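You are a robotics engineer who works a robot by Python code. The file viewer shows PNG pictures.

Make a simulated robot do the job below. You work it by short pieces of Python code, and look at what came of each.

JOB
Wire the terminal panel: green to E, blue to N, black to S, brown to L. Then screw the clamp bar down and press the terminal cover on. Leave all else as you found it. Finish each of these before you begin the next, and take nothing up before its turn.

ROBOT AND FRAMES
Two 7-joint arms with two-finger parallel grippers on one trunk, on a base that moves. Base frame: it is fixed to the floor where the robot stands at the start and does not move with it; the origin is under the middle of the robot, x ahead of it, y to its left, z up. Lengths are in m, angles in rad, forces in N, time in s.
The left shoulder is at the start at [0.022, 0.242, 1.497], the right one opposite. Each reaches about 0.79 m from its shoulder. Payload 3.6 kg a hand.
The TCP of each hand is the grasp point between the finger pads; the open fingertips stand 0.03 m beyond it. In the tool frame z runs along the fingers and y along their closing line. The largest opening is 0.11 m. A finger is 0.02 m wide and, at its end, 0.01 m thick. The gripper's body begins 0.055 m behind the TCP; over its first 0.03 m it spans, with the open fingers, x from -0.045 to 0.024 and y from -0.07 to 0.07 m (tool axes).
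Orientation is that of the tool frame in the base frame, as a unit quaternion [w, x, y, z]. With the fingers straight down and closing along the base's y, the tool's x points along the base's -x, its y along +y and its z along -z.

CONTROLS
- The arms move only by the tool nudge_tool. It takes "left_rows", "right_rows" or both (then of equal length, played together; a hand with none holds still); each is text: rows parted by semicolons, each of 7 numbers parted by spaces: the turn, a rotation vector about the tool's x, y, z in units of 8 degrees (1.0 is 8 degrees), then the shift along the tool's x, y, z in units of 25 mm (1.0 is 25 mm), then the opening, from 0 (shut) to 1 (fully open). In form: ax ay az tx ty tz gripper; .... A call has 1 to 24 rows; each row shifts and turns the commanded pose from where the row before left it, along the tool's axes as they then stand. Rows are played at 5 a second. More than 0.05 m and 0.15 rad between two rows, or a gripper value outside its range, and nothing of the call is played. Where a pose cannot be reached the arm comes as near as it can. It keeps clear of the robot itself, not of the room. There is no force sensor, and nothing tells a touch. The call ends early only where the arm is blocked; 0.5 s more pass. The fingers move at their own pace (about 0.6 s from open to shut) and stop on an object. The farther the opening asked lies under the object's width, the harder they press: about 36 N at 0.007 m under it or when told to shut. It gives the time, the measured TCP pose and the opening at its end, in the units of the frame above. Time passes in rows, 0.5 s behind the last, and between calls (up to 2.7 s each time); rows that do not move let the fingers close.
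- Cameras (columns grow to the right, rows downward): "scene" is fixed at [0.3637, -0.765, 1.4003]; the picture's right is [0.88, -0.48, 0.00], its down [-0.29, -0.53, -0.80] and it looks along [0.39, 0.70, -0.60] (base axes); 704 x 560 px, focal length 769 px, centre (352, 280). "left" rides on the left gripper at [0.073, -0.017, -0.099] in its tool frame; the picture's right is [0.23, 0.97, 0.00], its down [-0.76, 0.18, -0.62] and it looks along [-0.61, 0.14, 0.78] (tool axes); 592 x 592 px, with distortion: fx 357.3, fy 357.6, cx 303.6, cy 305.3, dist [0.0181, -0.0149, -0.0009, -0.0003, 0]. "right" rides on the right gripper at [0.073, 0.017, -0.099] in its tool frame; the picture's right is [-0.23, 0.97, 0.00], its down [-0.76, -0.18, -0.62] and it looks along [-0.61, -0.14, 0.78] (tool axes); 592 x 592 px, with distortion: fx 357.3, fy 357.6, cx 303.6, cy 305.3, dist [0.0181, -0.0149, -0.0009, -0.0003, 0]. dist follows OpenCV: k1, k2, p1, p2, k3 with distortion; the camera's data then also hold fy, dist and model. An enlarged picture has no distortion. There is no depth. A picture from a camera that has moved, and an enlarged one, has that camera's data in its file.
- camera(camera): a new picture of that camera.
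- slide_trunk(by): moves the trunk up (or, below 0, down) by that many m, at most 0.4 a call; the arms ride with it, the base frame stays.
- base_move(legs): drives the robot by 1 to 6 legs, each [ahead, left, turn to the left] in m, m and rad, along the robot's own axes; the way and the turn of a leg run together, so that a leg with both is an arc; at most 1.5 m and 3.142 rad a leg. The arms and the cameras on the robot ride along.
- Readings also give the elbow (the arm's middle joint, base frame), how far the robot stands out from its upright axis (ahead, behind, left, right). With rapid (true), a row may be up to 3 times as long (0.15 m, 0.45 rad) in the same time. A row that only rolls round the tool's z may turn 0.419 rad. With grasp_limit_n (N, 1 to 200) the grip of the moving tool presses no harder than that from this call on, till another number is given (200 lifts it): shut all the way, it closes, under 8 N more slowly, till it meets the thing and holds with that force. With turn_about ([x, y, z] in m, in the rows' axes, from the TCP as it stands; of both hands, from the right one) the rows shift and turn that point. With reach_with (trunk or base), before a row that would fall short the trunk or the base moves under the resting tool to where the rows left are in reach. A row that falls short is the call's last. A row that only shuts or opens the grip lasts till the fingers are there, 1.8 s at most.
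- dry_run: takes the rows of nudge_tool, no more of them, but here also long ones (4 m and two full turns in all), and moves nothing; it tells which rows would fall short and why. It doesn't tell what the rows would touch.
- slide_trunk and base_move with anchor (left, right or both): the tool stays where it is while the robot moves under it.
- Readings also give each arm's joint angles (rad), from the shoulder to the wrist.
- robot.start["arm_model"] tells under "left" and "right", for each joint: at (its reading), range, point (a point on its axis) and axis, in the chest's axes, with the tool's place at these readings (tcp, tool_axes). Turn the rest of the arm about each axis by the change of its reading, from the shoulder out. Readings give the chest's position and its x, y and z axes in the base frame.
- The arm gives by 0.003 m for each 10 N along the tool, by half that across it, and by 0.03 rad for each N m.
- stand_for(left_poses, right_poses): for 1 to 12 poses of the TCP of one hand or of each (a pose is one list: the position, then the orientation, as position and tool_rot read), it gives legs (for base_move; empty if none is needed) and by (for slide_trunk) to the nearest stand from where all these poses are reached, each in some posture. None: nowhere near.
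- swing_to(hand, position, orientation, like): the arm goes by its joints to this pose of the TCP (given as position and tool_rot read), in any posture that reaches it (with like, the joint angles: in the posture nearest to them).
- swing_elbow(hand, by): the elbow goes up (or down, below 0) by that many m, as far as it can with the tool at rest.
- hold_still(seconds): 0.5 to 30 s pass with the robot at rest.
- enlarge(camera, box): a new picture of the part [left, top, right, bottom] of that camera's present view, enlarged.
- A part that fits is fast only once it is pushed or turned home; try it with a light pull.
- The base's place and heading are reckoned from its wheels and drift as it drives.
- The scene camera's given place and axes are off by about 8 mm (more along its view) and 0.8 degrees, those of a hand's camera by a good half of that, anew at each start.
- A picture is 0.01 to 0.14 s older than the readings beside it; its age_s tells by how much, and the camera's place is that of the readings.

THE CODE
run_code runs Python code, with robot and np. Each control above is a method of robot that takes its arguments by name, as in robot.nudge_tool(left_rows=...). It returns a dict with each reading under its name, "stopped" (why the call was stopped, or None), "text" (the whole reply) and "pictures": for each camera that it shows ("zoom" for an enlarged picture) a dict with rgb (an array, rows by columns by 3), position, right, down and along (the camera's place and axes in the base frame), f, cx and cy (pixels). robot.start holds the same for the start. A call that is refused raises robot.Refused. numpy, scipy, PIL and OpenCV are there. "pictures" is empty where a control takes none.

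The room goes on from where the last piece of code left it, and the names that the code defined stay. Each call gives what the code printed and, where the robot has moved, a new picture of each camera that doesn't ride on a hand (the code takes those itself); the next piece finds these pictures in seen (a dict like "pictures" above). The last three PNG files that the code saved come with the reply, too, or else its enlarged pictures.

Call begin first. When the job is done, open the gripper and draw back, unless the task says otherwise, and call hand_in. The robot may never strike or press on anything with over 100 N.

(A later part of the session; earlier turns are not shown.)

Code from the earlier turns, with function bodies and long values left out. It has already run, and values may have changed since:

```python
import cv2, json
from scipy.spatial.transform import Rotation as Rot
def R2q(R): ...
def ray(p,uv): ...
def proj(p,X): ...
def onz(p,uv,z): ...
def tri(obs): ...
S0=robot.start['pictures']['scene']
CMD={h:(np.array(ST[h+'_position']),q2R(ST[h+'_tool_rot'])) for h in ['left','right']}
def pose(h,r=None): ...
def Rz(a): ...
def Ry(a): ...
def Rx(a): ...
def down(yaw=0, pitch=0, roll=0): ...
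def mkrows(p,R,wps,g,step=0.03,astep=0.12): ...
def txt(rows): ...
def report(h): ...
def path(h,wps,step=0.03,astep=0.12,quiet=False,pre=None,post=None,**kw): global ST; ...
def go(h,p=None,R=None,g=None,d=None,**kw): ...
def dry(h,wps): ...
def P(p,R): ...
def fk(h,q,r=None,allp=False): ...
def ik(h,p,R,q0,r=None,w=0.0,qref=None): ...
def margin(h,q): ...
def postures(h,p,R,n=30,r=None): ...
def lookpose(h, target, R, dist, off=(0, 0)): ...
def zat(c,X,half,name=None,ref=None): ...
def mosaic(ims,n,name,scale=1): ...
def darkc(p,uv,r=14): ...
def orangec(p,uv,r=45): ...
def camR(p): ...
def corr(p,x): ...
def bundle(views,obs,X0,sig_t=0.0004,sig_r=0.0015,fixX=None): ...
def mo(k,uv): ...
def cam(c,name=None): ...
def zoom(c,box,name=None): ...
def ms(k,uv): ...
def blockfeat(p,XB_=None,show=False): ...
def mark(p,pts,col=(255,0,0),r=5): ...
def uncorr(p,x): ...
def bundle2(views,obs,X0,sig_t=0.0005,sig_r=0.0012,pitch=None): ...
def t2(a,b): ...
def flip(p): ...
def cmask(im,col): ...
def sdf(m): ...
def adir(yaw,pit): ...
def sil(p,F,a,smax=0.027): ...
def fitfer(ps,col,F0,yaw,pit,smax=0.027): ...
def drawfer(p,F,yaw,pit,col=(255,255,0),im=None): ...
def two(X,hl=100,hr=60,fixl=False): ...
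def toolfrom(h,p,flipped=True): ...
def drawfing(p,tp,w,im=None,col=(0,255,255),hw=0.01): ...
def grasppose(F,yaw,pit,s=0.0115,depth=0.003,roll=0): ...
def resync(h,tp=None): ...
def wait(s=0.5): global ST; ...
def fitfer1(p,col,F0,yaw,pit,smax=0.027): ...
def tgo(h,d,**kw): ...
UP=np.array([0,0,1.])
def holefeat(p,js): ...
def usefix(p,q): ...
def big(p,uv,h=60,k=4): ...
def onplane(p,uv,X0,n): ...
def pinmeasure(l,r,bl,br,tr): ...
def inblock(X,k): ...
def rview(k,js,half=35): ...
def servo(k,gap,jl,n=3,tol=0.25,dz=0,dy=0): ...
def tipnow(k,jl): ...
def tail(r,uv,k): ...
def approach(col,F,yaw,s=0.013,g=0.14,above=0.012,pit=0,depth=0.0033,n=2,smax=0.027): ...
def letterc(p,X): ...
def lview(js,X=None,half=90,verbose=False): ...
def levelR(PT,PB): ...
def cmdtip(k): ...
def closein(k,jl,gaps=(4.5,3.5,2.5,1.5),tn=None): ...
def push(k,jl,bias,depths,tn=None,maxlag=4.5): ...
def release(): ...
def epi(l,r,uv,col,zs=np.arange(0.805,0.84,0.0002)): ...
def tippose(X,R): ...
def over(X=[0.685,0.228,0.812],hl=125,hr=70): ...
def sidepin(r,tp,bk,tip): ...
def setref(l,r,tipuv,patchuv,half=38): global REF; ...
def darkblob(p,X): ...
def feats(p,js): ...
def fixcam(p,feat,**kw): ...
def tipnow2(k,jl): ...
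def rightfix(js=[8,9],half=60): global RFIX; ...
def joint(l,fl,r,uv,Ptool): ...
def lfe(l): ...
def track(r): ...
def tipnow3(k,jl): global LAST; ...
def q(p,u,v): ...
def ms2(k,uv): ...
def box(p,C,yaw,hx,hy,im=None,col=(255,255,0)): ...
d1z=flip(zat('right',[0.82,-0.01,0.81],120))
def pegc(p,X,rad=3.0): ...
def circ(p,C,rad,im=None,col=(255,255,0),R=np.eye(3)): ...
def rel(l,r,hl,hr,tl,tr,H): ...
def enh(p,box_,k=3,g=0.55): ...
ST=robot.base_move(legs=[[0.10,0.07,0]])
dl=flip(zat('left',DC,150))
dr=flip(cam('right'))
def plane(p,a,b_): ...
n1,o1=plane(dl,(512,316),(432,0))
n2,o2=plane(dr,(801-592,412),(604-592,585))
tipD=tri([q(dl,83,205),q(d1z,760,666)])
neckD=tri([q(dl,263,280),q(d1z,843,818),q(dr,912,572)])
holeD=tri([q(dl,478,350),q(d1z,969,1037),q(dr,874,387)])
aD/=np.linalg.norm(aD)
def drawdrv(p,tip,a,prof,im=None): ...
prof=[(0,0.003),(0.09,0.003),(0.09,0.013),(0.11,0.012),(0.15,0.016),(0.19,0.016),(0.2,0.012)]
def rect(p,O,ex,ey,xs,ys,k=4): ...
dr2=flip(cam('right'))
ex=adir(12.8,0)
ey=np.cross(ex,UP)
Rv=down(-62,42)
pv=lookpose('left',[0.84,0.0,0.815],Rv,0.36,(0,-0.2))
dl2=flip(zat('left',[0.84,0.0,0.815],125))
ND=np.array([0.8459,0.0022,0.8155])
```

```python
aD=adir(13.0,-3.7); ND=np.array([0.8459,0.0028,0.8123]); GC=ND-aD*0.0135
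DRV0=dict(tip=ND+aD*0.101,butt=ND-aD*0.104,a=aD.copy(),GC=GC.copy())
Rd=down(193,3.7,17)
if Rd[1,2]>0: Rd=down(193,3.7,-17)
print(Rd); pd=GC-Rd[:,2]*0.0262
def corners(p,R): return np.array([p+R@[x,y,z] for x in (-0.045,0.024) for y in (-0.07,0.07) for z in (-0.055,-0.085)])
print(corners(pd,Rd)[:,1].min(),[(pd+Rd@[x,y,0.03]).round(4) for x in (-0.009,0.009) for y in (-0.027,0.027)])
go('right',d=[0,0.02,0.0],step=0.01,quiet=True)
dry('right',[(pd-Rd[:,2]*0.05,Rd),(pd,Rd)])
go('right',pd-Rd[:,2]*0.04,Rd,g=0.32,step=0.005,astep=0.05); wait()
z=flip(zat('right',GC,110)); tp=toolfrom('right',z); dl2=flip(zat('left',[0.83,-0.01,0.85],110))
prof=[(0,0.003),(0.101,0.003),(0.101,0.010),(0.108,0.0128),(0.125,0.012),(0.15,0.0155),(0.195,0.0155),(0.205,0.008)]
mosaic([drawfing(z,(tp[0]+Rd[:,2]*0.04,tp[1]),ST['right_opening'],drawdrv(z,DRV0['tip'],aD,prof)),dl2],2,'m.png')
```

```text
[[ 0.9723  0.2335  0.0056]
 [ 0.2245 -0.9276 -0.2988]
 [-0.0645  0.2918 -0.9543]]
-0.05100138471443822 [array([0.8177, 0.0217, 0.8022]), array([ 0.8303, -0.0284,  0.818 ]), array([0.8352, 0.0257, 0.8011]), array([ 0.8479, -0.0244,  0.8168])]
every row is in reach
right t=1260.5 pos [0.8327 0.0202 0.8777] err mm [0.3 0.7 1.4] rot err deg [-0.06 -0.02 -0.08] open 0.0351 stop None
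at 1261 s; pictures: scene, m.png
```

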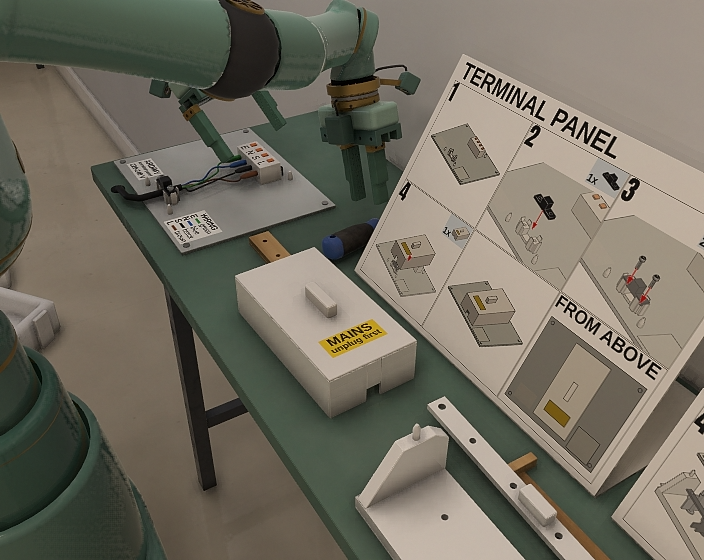

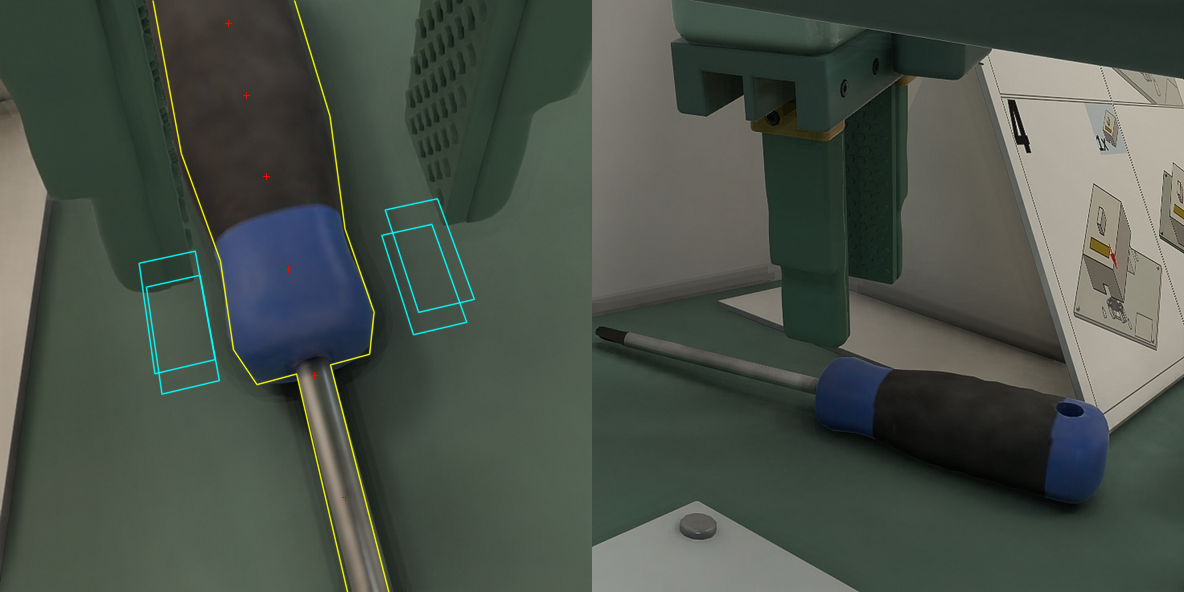

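```python
go('right',pd-Rd[:,2]*0.015,step=0.004); go('right',pd+[0,0,0.0003],step=0.003); wait()
z0=flip(zat('right',GC,110)); go('right',g=0,grasp_limit_n=40); wait()
z=flip(zat('right',GC,110)); dl2=flip(zat('left',[0.83,-0.01,0.84],110)); PICK=(CMD['right'][0].copy(),CMD['right'][1].copy()); PICKm=pose('right')
mosaic([z0,z,dl2],2,'m.png')
```

```text
right t=1262.6 pos [0.8331 0.0118 0.8546] err mm [ 0.6 -0.3  2.1] rot err deg [-0.05 -0.13 -0.06] open 0.0351 stop None
right t=1263.9 pos [0.8339 0.007  0.8393] err mm [ 1.3 -0.6  0.8] rot err deg [-0.06 -0.02 -0.08] open 0.0351 stop None
right t=1265.0 pos [0.833  0.007  0.8393] err mm [ 0.4 -0.6  0.8] rot err deg [-0.18 -0.14 -0.04] open 0.0257 stop None
at 1266 s; pictures: scene, m.png
```

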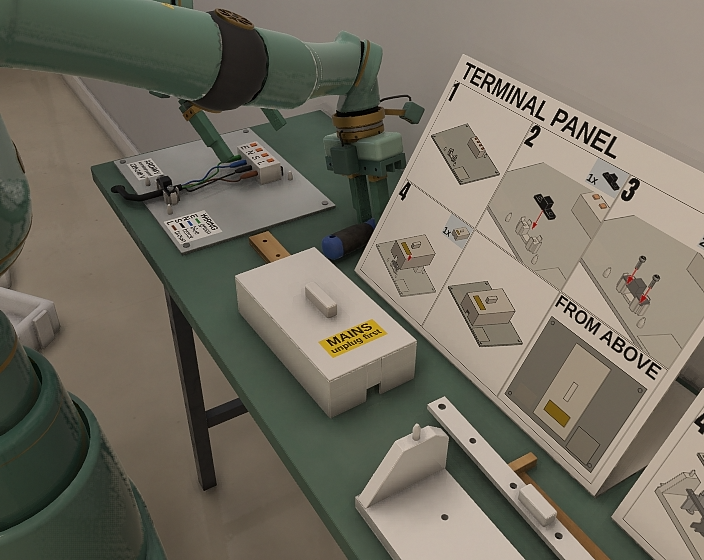

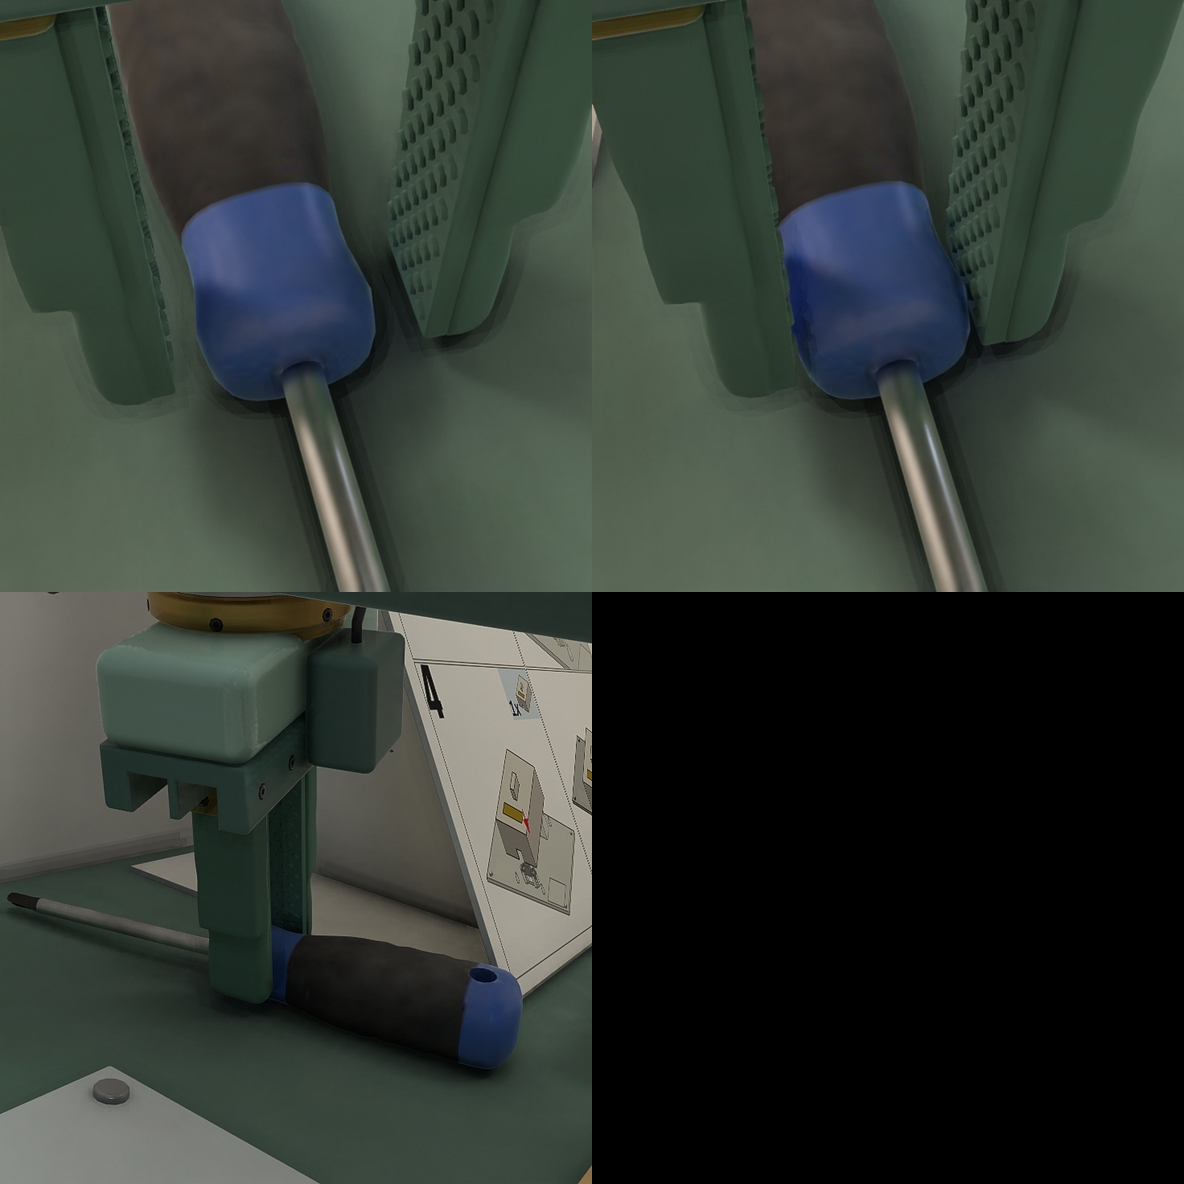

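```python
go('right',d=[0,0.002,0.005],step=0.002); go('right',d=[0,0.006,0.015],step=0.003); wait(1)
z=flip(zat('right',GC+[0,0.008,0.02],110)); dl2=flip(zat('left',[0.83,-0.0,0.85],120)); report('right')
mosaic([z,dl2],2,'m.png')
```

```text
right t=1266.5 pos [0.8353 0.0103 0.8437] err mm [2.7 0.7 0.2] rot err deg [0.05 0.01 0.03] open 0.0257 stop None
right t=1268.0 pos [0.8351 0.0168 0.8601] err mm [2.5 1.2 1.6] rot err deg [-0.06 -0.    0.04] open 0.0257 stop None
right t=1269.0 pos [0.8351 0.0164 0.8599] err mm [2.5 0.8 1.4] rot err deg [-0.06 -0.    0.04] open 0.0257 stop None
at 1269 s; pictures: scene, m.png
```

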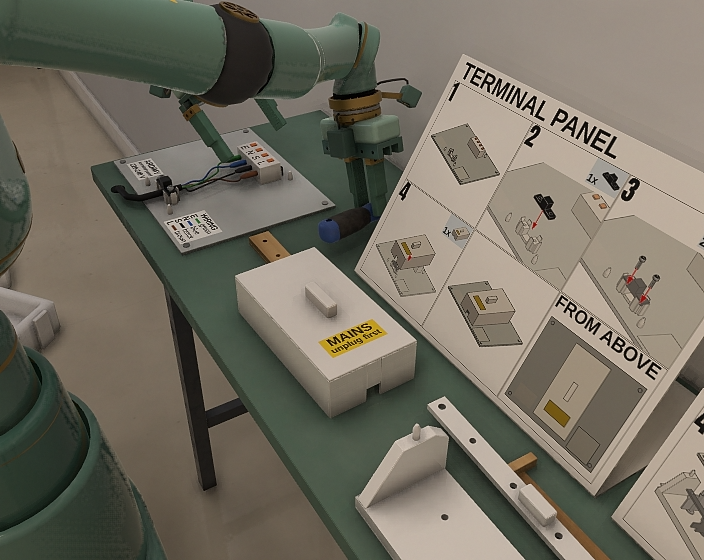

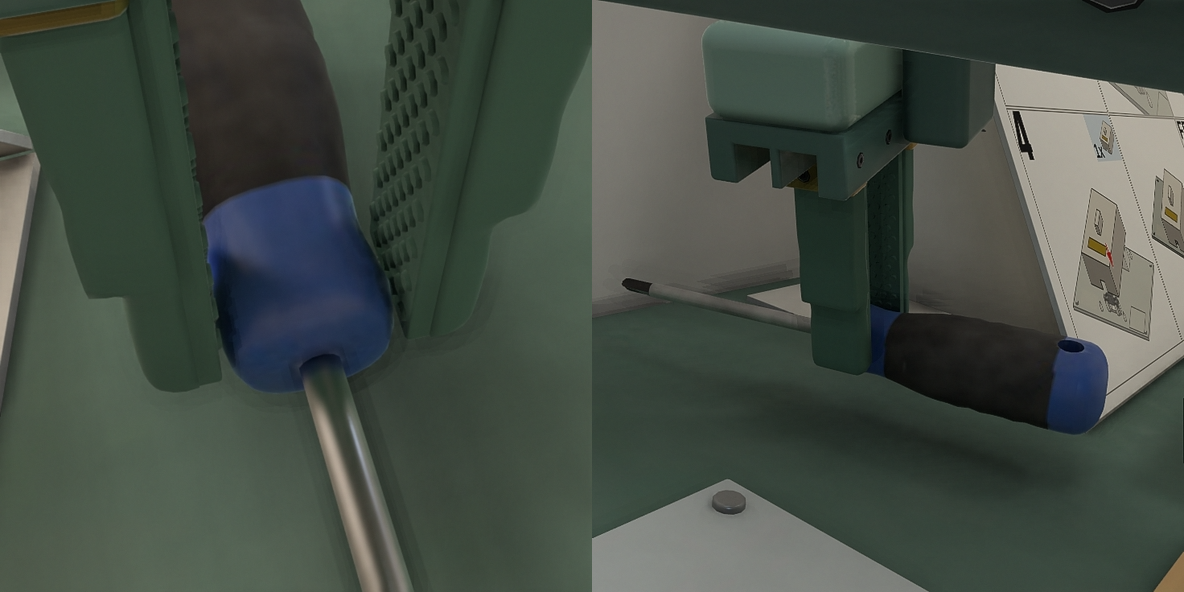

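```python
SH=np.array([-0.002,0.026,0])
go('right',PICK[0]+SH+UP*0.008,step=0.005,quiet=True); go('right',PICK[0]+SH-UP*0.0003,step=0.002); go('right',g=0.34); wait()
go('right',d=-Rd[:,2]*0.03,step=0.005,quiet=True)
Rd0=down(193,3.7,0); GC2=GC+SH+[0.0015,0,0]
go('right',GC2-Rd0[:,2]*0.06,Rd0,step=0.005,astep=0.05); wait()
z=flip(zat('right',GC2,110)); tp=toolfrom('right',z); dl2=flip(zat('left',[0.83,0.01,0.84],120))
mosaic([drawfing(z,(tp[0]+Rd0[:,2]*0.04,tp[1]),ST['right_opening'],drawdrv(z,DRV0['tip']+SH+[0.0015,0,0],aD,prof)),dl2],2,'m.png')
```

```text
right t=1271.6 pos [0.832  0.0322 0.8393] err mm [ 1.4 -1.4  1.1] rot err deg [-0.06 -0.02 -0.08] open 0.0257 stop None
right t=1272.1 pos [0.8329 0.0323 0.8392] err mm [ 2.3 -1.3  1. ] rot err deg [-0.06 -0.02 -0.08] open 0.0376 stop None
right t=1275.9 pos [0.8344 0.0255 0.8735] err mm [-1.6 -1.1  0.5] rot err deg [-0.04 -0.01 -0.01] open 0.0376 stop None
at 1276 s; pictures: scene, m.png
```

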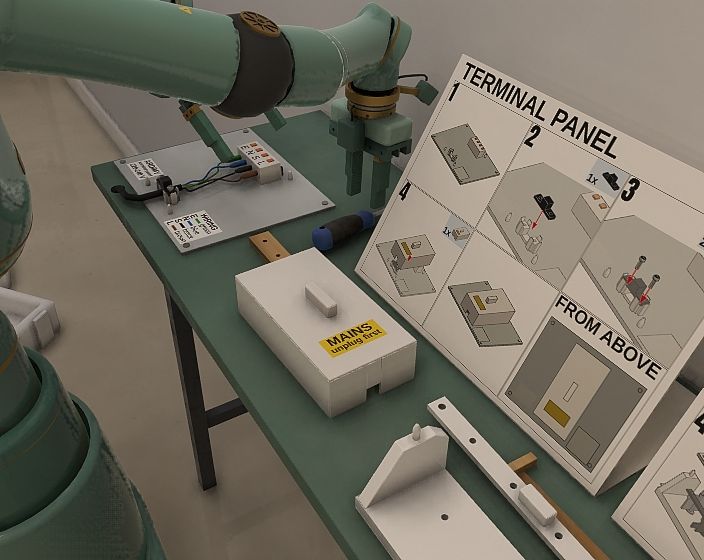

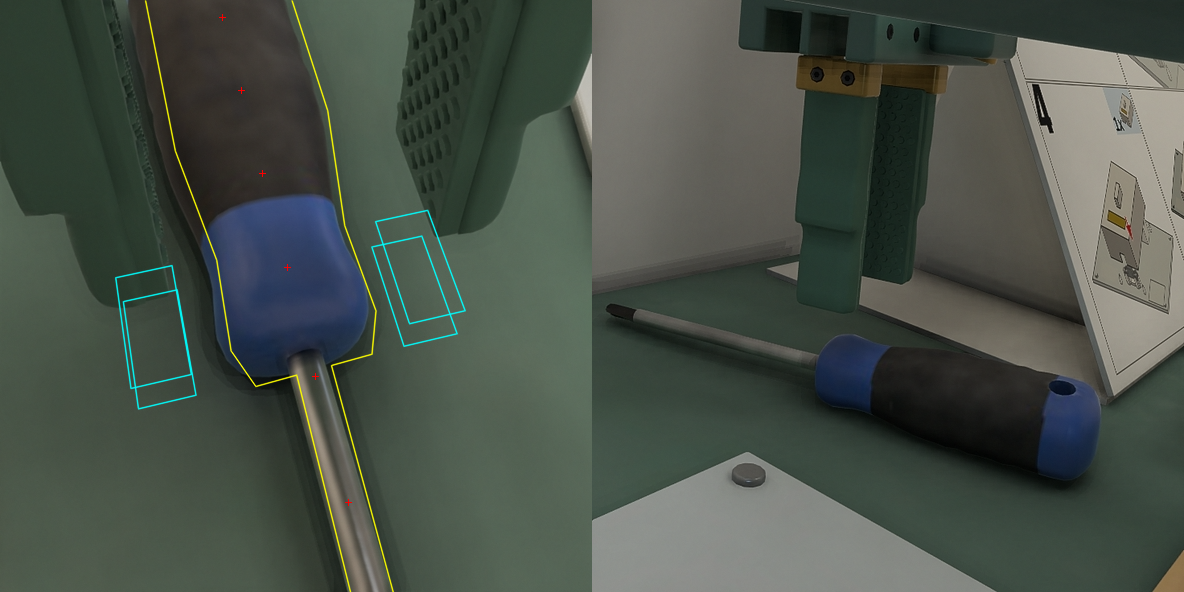

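```python
tgo('right',[0,0,0.0395],step=0.004); wait(); go('right',g=0,grasp_limit_n=40); wait()
PICK2=(CMD['right'][0].copy(),CMD['right'][1].copy()); PICK2m=pose('right')
z=flip(zat('right',GC2,110))
go('right',d=UP*0.03,step=0.004); wait(1)
dl2=flip(zat('left',[0.83,0.02,0.85],130))
mosaic([z,dl2],2,'m.png')
# handover plan
def chk(h,p,R,q0=None):
    q_,e,a=ik(h,np.array(p),R,ST[h+'_joint angles'] if q0 is None else q0,w=0.002); print(h,q_.round(2),'err',round(e,4),round(a,3),'margin',margin(h,q_).min().round(2),'elbow',fk(h,q_,None,True)[3].round(2)); return q_
print(ST['right_joint angles'],ST['left_joint angles'])
for yw in (50,70,90):
    Rh=down(yw,90); HP=np.array([0.66,0.14,0.96]); chk('right',HP-Rh[:,2]*0.0205,Rh)
    chk('left',HP+[0,0,0.085],down(yw-90)); chk('left',HP+[0,0,0.15],down(yw-90))
```

```text
right t=1278.9 pos [0.8341 0.0258 0.8333] err mm [ 0.5 -0.3 -0.3] rot err deg [-0.15 -0.03 -0.01] open 0.0376 stop None
right t=1280.0 pos [0.8346 0.0263 0.8336] err mm [ 1.   0.2 -0. ] rot err deg [-0.15 -0.03 -0.01] open 0.0261 stop None
right t=1282.6 pos [0.8328 0.0249 0.863 ] err mm [-0.8 -1.2 -0.6] rot err deg [-0.15 -0.03 -0.01] open 0.0261 stop None
[1.225, 0.094, -1.356, 0.763, 1.693, -1.716, -2.183] [0.571, 0.529, -0.808, 1.897, 1.227, -1.288, 0.141]
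right [-0.27 -0.12 -0.25  2.02  1.44 -0.82 -1.17] err 0.0 0.0 margin 0.28 elbow [ 0.24 -0.08  0.95]
left [ 1.61  0.31 -1.57  1.87  2.14 -1.92  1.49] err 0.0 0.0 margin 0.64 elbow [0.63 0.43 1.24]
left [ 1.81  0.31 -1.57  1.86  2.33 -1.91  1.47] err 0.0 0.0 margin 0.53 elbow [0.63 0.43 1.3 ]
right [ 0.    0.2  -0.38  1.89  1.82 -0.95 -1.1 ] err 0.0 0.0 margin 0.6 elbow [ 0.32 -0.17  0.94]
left [ 1.6   0.31 -1.55  1.87  2.14 -1.94  1.85] err 0.0 0.0 margin 0.64 elbow [0.63 0.43 1.23]
left [ 1.85  0.3  -1.62  1.86  2.33 -1.85  1.79] err 0.0 0.0 margin 0.53 elbow [0.63 0.43 1.31]
right [ 0.22  0.19 -0.36  1.66  2.15 -1.42 -1.02] err 0.0 0.0 margin 0.59 elbow [ 0.39 -0.17  0.95]
left [ 1.61  0.31 -1.56  1.87  2.14 -1.92  2.19] err 0.0 0.0 margin 0.64 elbow [0.63 0.43 1.23]
left [ 1.89  0.3  -1.66  1.86  2.33 -1.8   2.1 ] err 0.0 0.0 margin 0.53 elbow [0.62 0.43 1.32]
at 1284 s; pictures: scene, m.png
```

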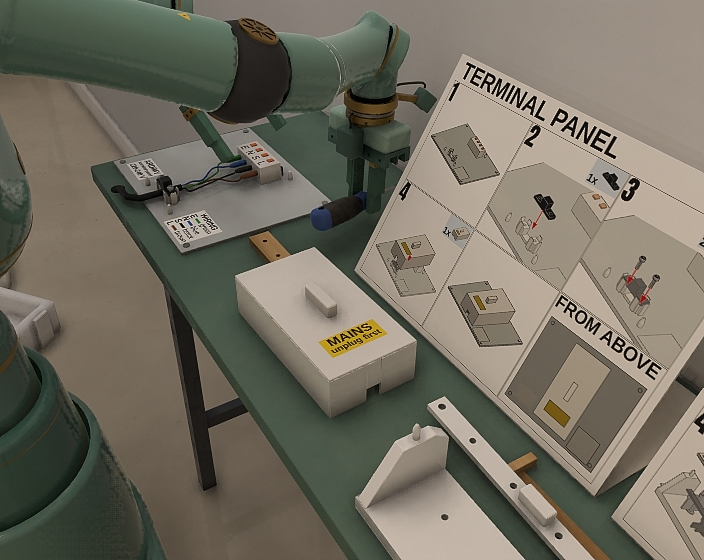

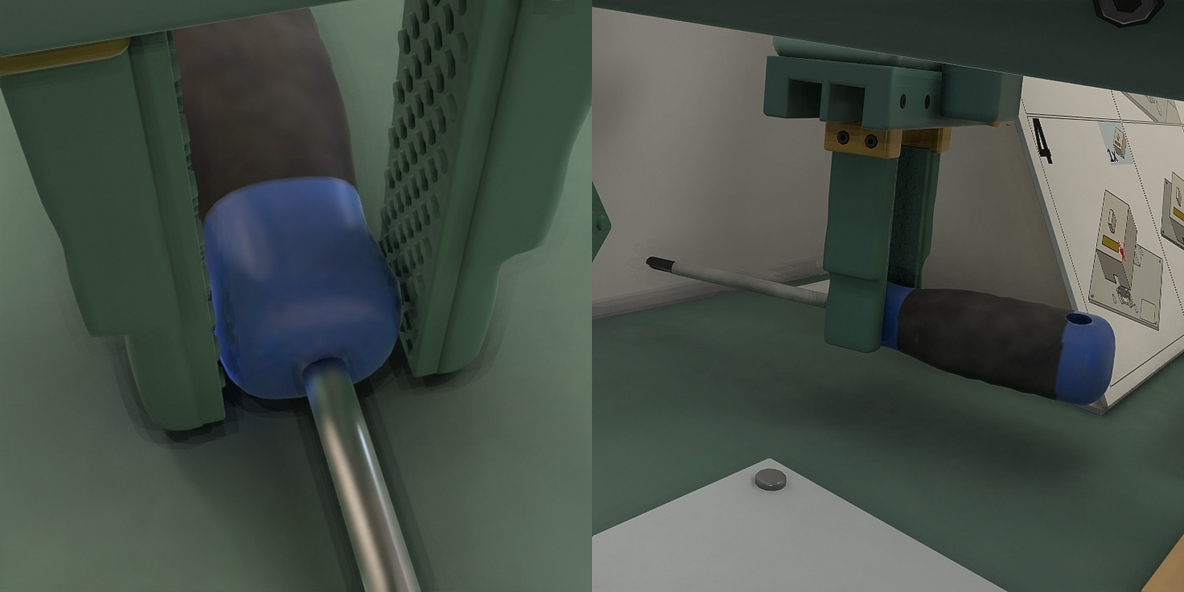

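```python
path('left',[([0.68,0.28,0.98],down(-40,20),0.5),([0.64,0.36,1.05],down(-20))],step=0.02)
HP=np.array([0.66,0.14,0.98]); Rh=down(70,90); ph=HP-Rh[:,2]*0.0205
WPS=[([0.80,0.05,0.92],Rd0),([0.70,0.08,0.99],down(170,5)),([0.68,0.09,1.0],down(110,20)),([0.66,0.11,1.0],down(75,55)),(ph,Rh)]
dry('right',WPS); dry('left',[(HP+[0,0,0.15],down(-20)),(HP+[0,0,0.062],down(-20))])
```

```text
left t=1286.6 pos [0.6436 0.3598 1.0495] err mm [ 3.6 -0.2 -0.5] rot err deg [-0.3   0.29 -0.15] open 0.0549 stop None
every row is in reach
every row is in reach
at 1287 s; pictures: scene
```

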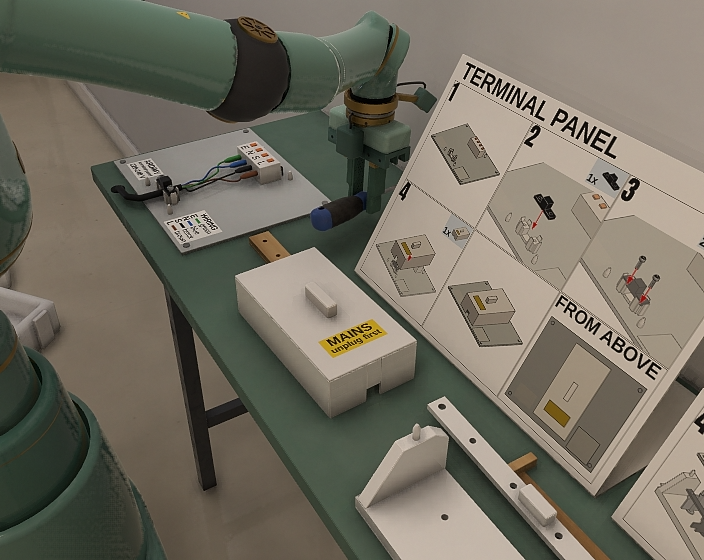

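```python
import inspect
ok=path('right',WPS[:2],step=0.012,astep=0.08)
print(ok)
if ok: ok=path('right',WPS[2:],step=0.01,astep=0.08)
r=cam('right'); l=cam('left'); s=cam('scene')
mosaic([r,l,s],3,'m.png')
```

```text
right t=1290.7 pos [0.7025 0.0814 0.989 ] err mm [ 2.5  1.4 -1. ] rot err deg [-0.22 -0.15 -0.1 ] open 0.0263 stop None
True
right t=1298.0 pos [0.6539 0.1204 0.98  ] err mm [ 0.9 -0.3  0. ] rot err deg [-0.34  0.06  0.19] open 0.0263 stop None
at 1298 s; pictures: scene
```

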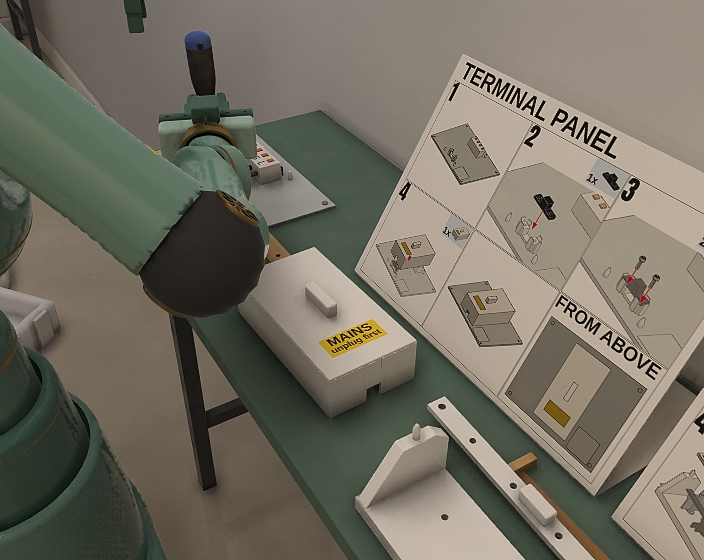

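View /tmp/m.png

```text
The path /tmp/m.png does not exist. Please provide a valid path.
```

```python
import os; print(os.getcwd())
mosaic([r,l],2,'m2.png')
```

```text
/workdir/runs/start0
at 1298 s; pictures: m2.png
```

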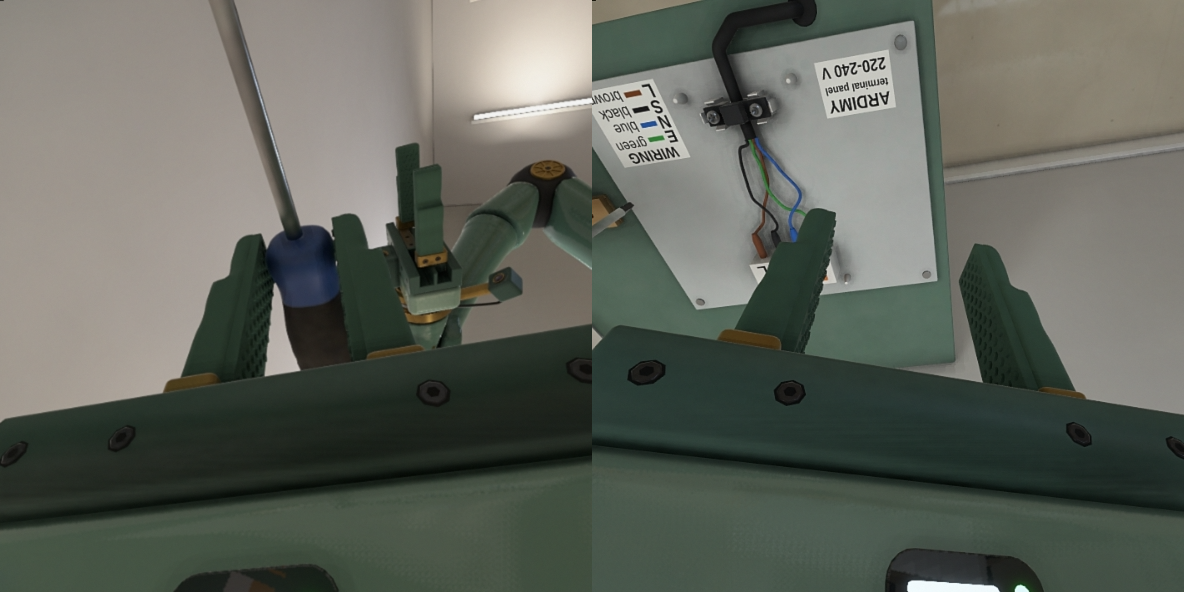

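```python
print(HP)
ok=path('left',[(np.array([0.645,0.32,1.14]),down(-20),0.5),(HP+[0,0,0.15],down(-20))],step=0.02)
wait(0.5)
l=cam('left'); r=cam('right'); s=cam('scene')
z=zat('scene',HP+[0,0,0.09],80)
pr,Rr=pose('right'); print(pr,Rr.round(3))
ax=Rr[:,0]; tip=pr+Rr@np.array([0.1145,0,0.0205]); print(tip,ax)
mosaic([l,z,r],3,'m.png')
```

```text
[0.66 0.14 0.98]
left t=1301.4 pos [0.6604 0.1417 1.1321] err mm [0.4 1.7 2.1] rot err deg [-0.19  0.27 -0.17] open 0.0549 stop None
[0.6539 0.1206 0.9803] [[-0.002 -0.941  0.34 ]
 [-0.007  0.34   0.941]
 [-1.    -0.    -0.007]]
[0.6606 0.1391 0.8657] [-0.0022 -0.0067 -1.    ]
at 1302 s; pictures: scene
```

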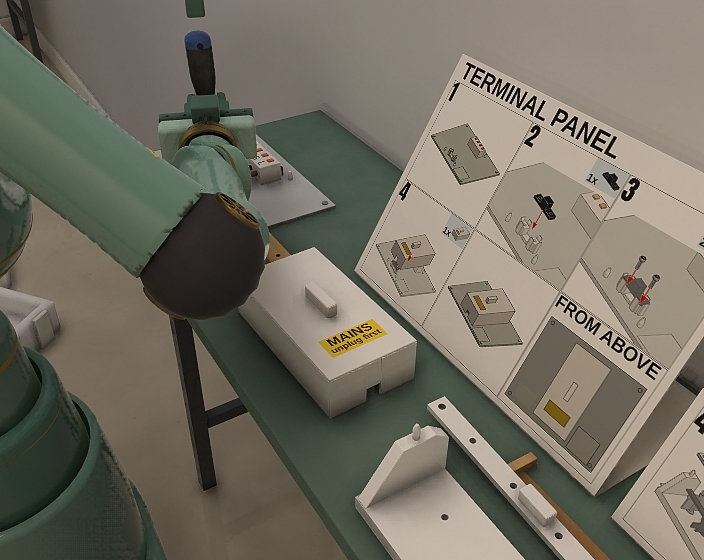

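```python
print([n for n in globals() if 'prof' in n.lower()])
PROF=[(0,0.001),(0.008,0.003),(0.101,0.003),(0.101,0.010),(0.11,0.014),(0.15,0.016),(0.195,0.015),(0.205,0.008)]
zl=zat('left',HP+[0,0,0.07],110)
mosaic([drawdrv(l,tip,ax,PROF),zl,drawdrv(z,tip,ax,PROF),drawdrv(r,tip,ax,PROF)],2,'m2.png')
```

```text
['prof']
at 1302 s; pictures: m2.png
```

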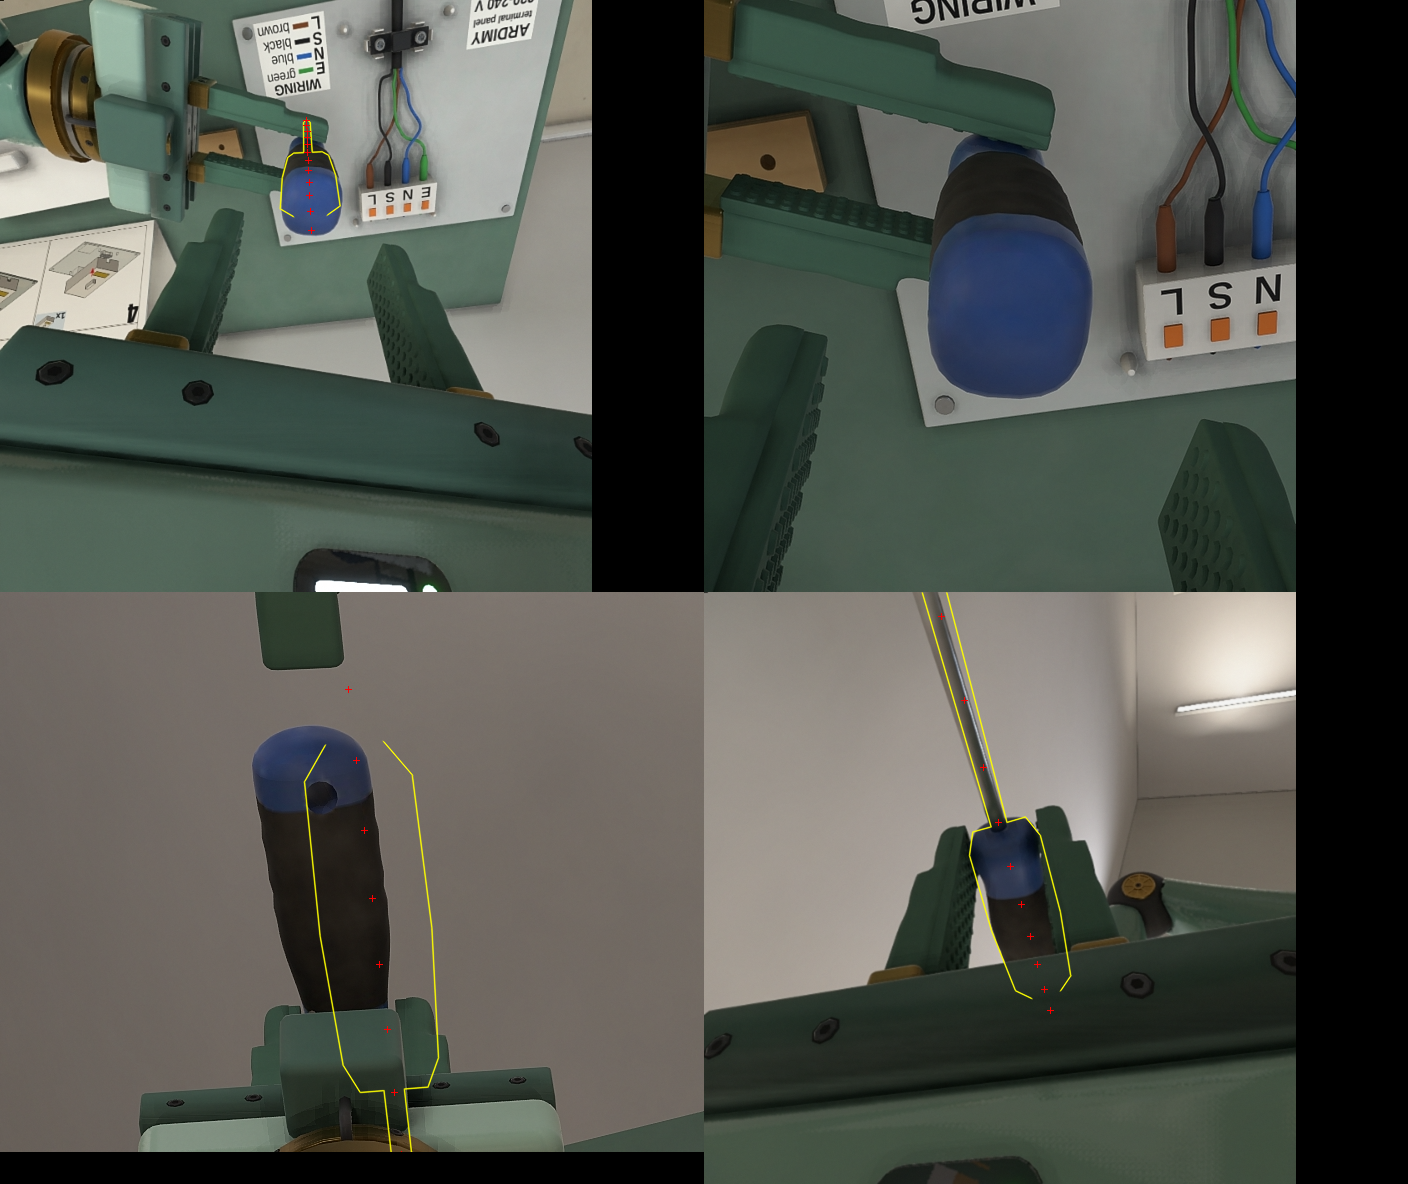

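```python
ok=go('left',HP+[0,0,0.10],step=0.008)
wait(0.5)
l=cam('left'); z=zat('scene',HP+[-0.012,0,0.07],60)
ok=go('left',HP+[0,0,0.064],step=0.006)
wait(0.5)
l2=cam('left'); z2=zat('scene',HP+[-0.012,0,0.07],60); r2=cam('right')
mosaic([l,z,l2,z2],2,'m2.png')
```

```text
left t=1303.8 pos [0.6604 0.1399 1.0795] err mm [ 0.4 -0.1 -0.5] rot err deg [-0.19  0.27 -0.17] open 0.0549 stop None
left t=1305.8 pos [0.6594 0.1395 1.0442] err mm [-0.6 -0.5  0.2] rot err deg [-0.19  0.27 -0.17] open 0.0549 stop None
at 1306 s; pictures: scene, m2.png
```

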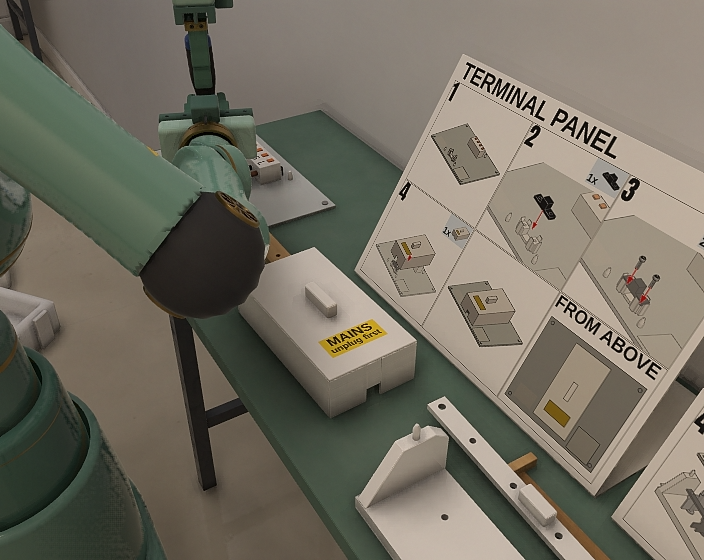

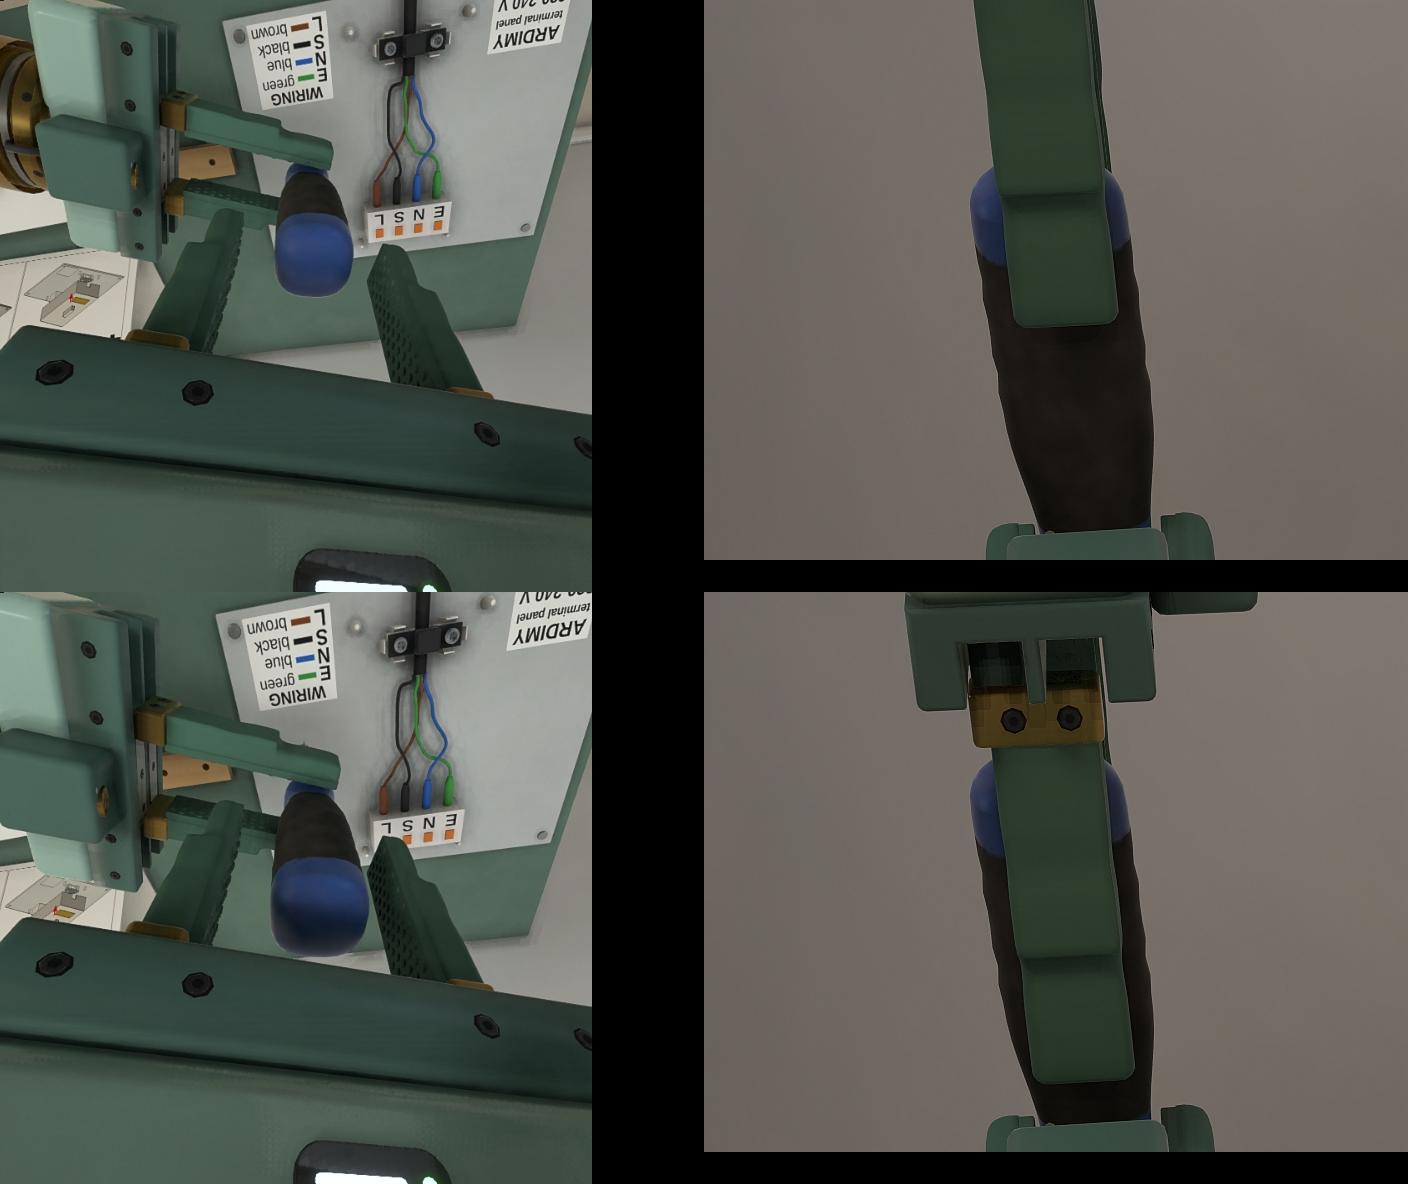

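```python
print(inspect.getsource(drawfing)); print(prof)
pl,Rl=toolfrom('left',l2,flipped=False)
print(pl,Rl.round(3))
zl=zat('left',pl+Rl@np.array([0,0,0.0]),110)
pl,Rl=toolfrom('left',zl,flipped=False)
im=zl['rgb'].copy()
for zz in [-0.02,0,0.02]:
    pts=np.array([pl+Rl@np.array([0,y,zz]) for y in np.arange(-0.025,0.0251,0.005)])
    im=mark(im,proj(zl,pts),(255,255,0),3)
im=mark(im,proj(zl,np.array([pl+Rl@np.array([0,0,zz]) for zz in np.arange(-0.03,0.181,0.01)])),(255,0,0),3)
mosaic([im,enh(z2['rgb']) if True else z2],2,'m2.png')
```

```text
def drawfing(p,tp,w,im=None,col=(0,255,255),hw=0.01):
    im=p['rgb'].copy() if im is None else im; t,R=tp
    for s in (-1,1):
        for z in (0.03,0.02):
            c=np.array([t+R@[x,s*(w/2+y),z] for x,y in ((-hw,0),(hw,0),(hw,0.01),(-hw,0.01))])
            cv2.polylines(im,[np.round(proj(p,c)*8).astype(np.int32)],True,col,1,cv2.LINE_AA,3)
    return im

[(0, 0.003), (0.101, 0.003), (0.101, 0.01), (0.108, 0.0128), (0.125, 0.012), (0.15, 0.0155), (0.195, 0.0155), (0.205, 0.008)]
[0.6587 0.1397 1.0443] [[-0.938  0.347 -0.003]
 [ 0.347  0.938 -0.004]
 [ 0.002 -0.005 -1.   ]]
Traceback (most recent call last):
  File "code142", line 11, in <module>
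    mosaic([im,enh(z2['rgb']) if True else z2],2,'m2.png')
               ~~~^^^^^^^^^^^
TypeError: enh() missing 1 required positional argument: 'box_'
at 1306 s; pictures: 1486_zoom.png
```

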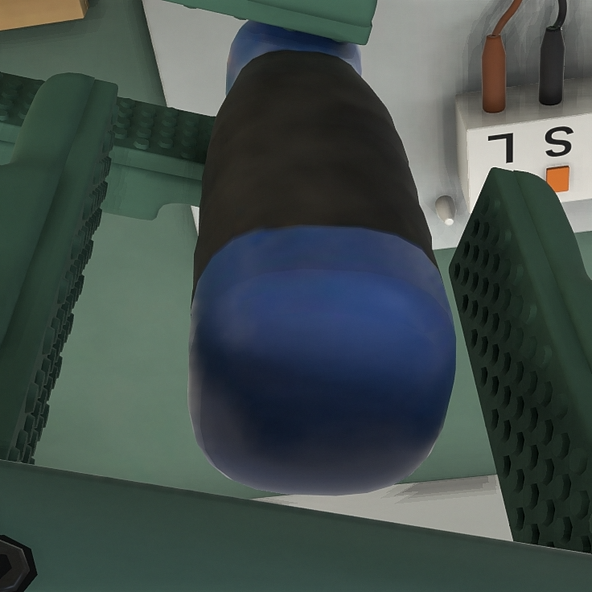

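```python
im=drawfing(zl,(pl,Rl),0.055,im)
im=drawdrv(zl,pl+Rl@np.array([0,0,0.179]),Rl[:,2],prof,im)
g=np.clip(255*(z2['rgb']/255.)**0.6,0,255).astype(np.uint8)
mosaic([im,g],2,'m2.png',scale=1.3)
```

```text
at 1306 s; pictures: m2.png
```

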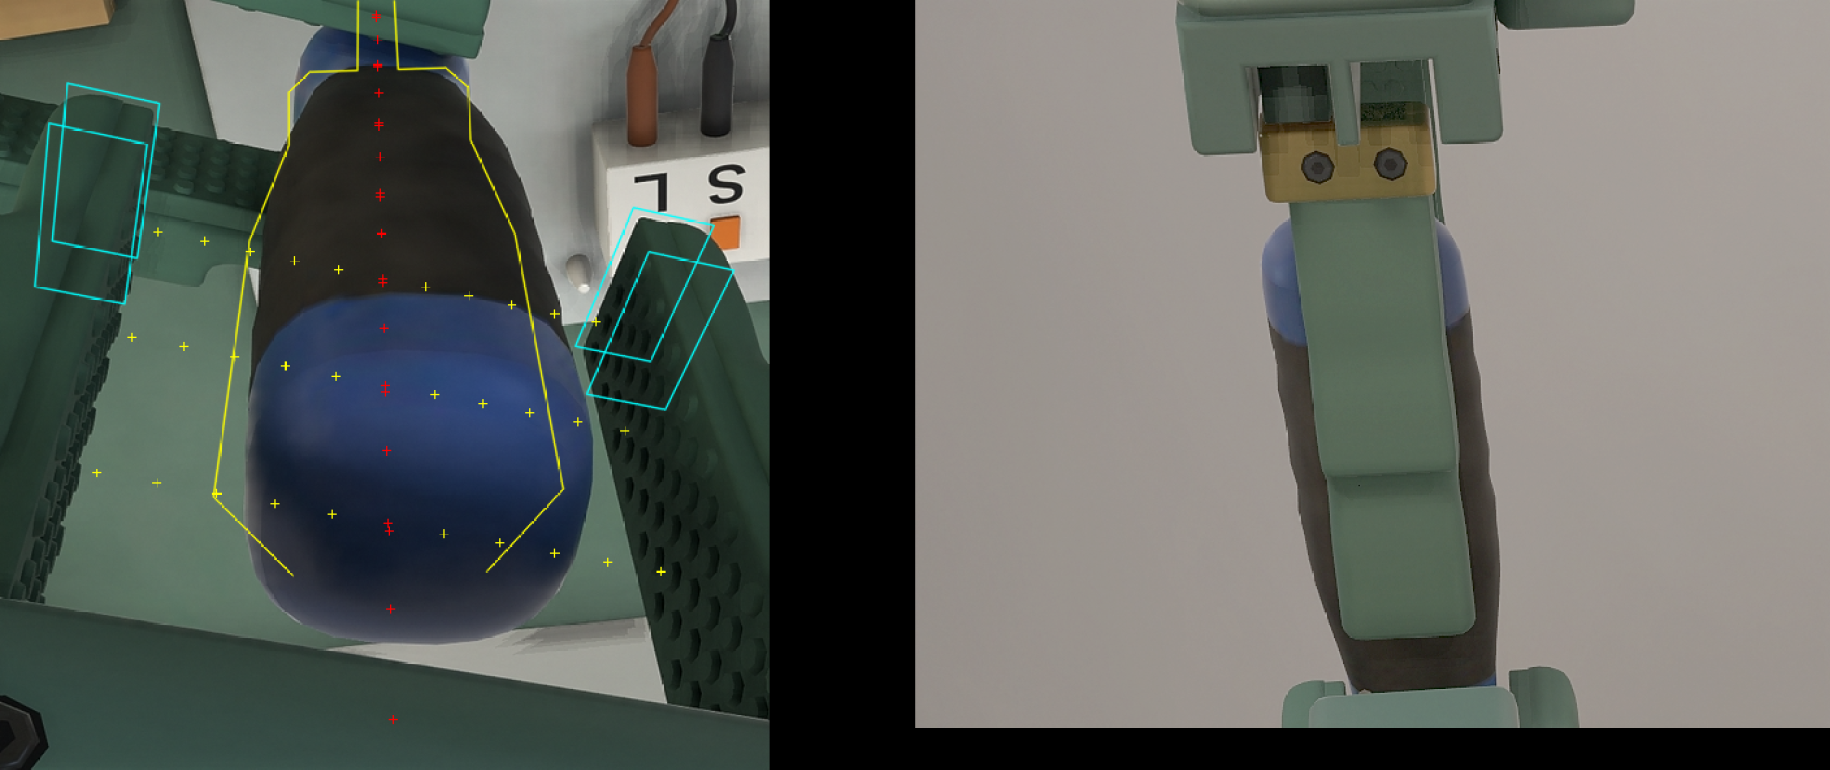

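```python
p0,R0=CMD['left']
a_t=np.array([-0.021,-0.022,1.0]); a_t/=np.linalg.norm(a_t)
Rt=Rot.from_rotvec(np.cross([0,0,1],a_t)).as_matrix()
R1=Rz(7)@R0@Rt
# keep the tilt direction in the world while yawing
aw=R0@a_t
R1=Rot.from_rotvec(np.cross(down(-13)[:,2],aw)).as_matrix()@down(-13)
p1=p0+R0@np.array([0.0008,0.0022,0])
go('left',p1,R1,g=0.38,step=0.002,astep=0.04)
wait(0.8)
zl=zat('left',p1,110); z2=zat('scene',HP+[-0.012,0,0.07],60)
pl,Rl=toolfrom('left',zl,flipped=False)
im=zl['rgb'].copy()
for zz in [-0.02,0,0.02]:
    pts=np.array([pl+Rl@np.array([0,y,zz]) for y in np.arange(-0.025,0.0251,0.005)])
    im=mark(im,proj(zl,pts),(255,255,0),3)
im=drawfing(zl,(pl,Rl),0.0418,im)
im=drawdrv(zl,pl+Rl@np.array([0,0,0.179]),Rl[:,2],prof,im)
gam=lambda a,g=0.6: np.clip(255*(a/255.)**g,0,255).astype(np.uint8)
mosaic([gam(im),gam(z2['rgb'])],2,'m2.png',scale=1.3)
```

```text
left t=1308.1 pos [0.6607 0.1425 1.0444] err mm [0.7 0.2 0.4] rot err deg [ 0.15  0.17 -0.1 ] open 0.0423 stop None
at 1309 s; pictures: scene, m2.png
```

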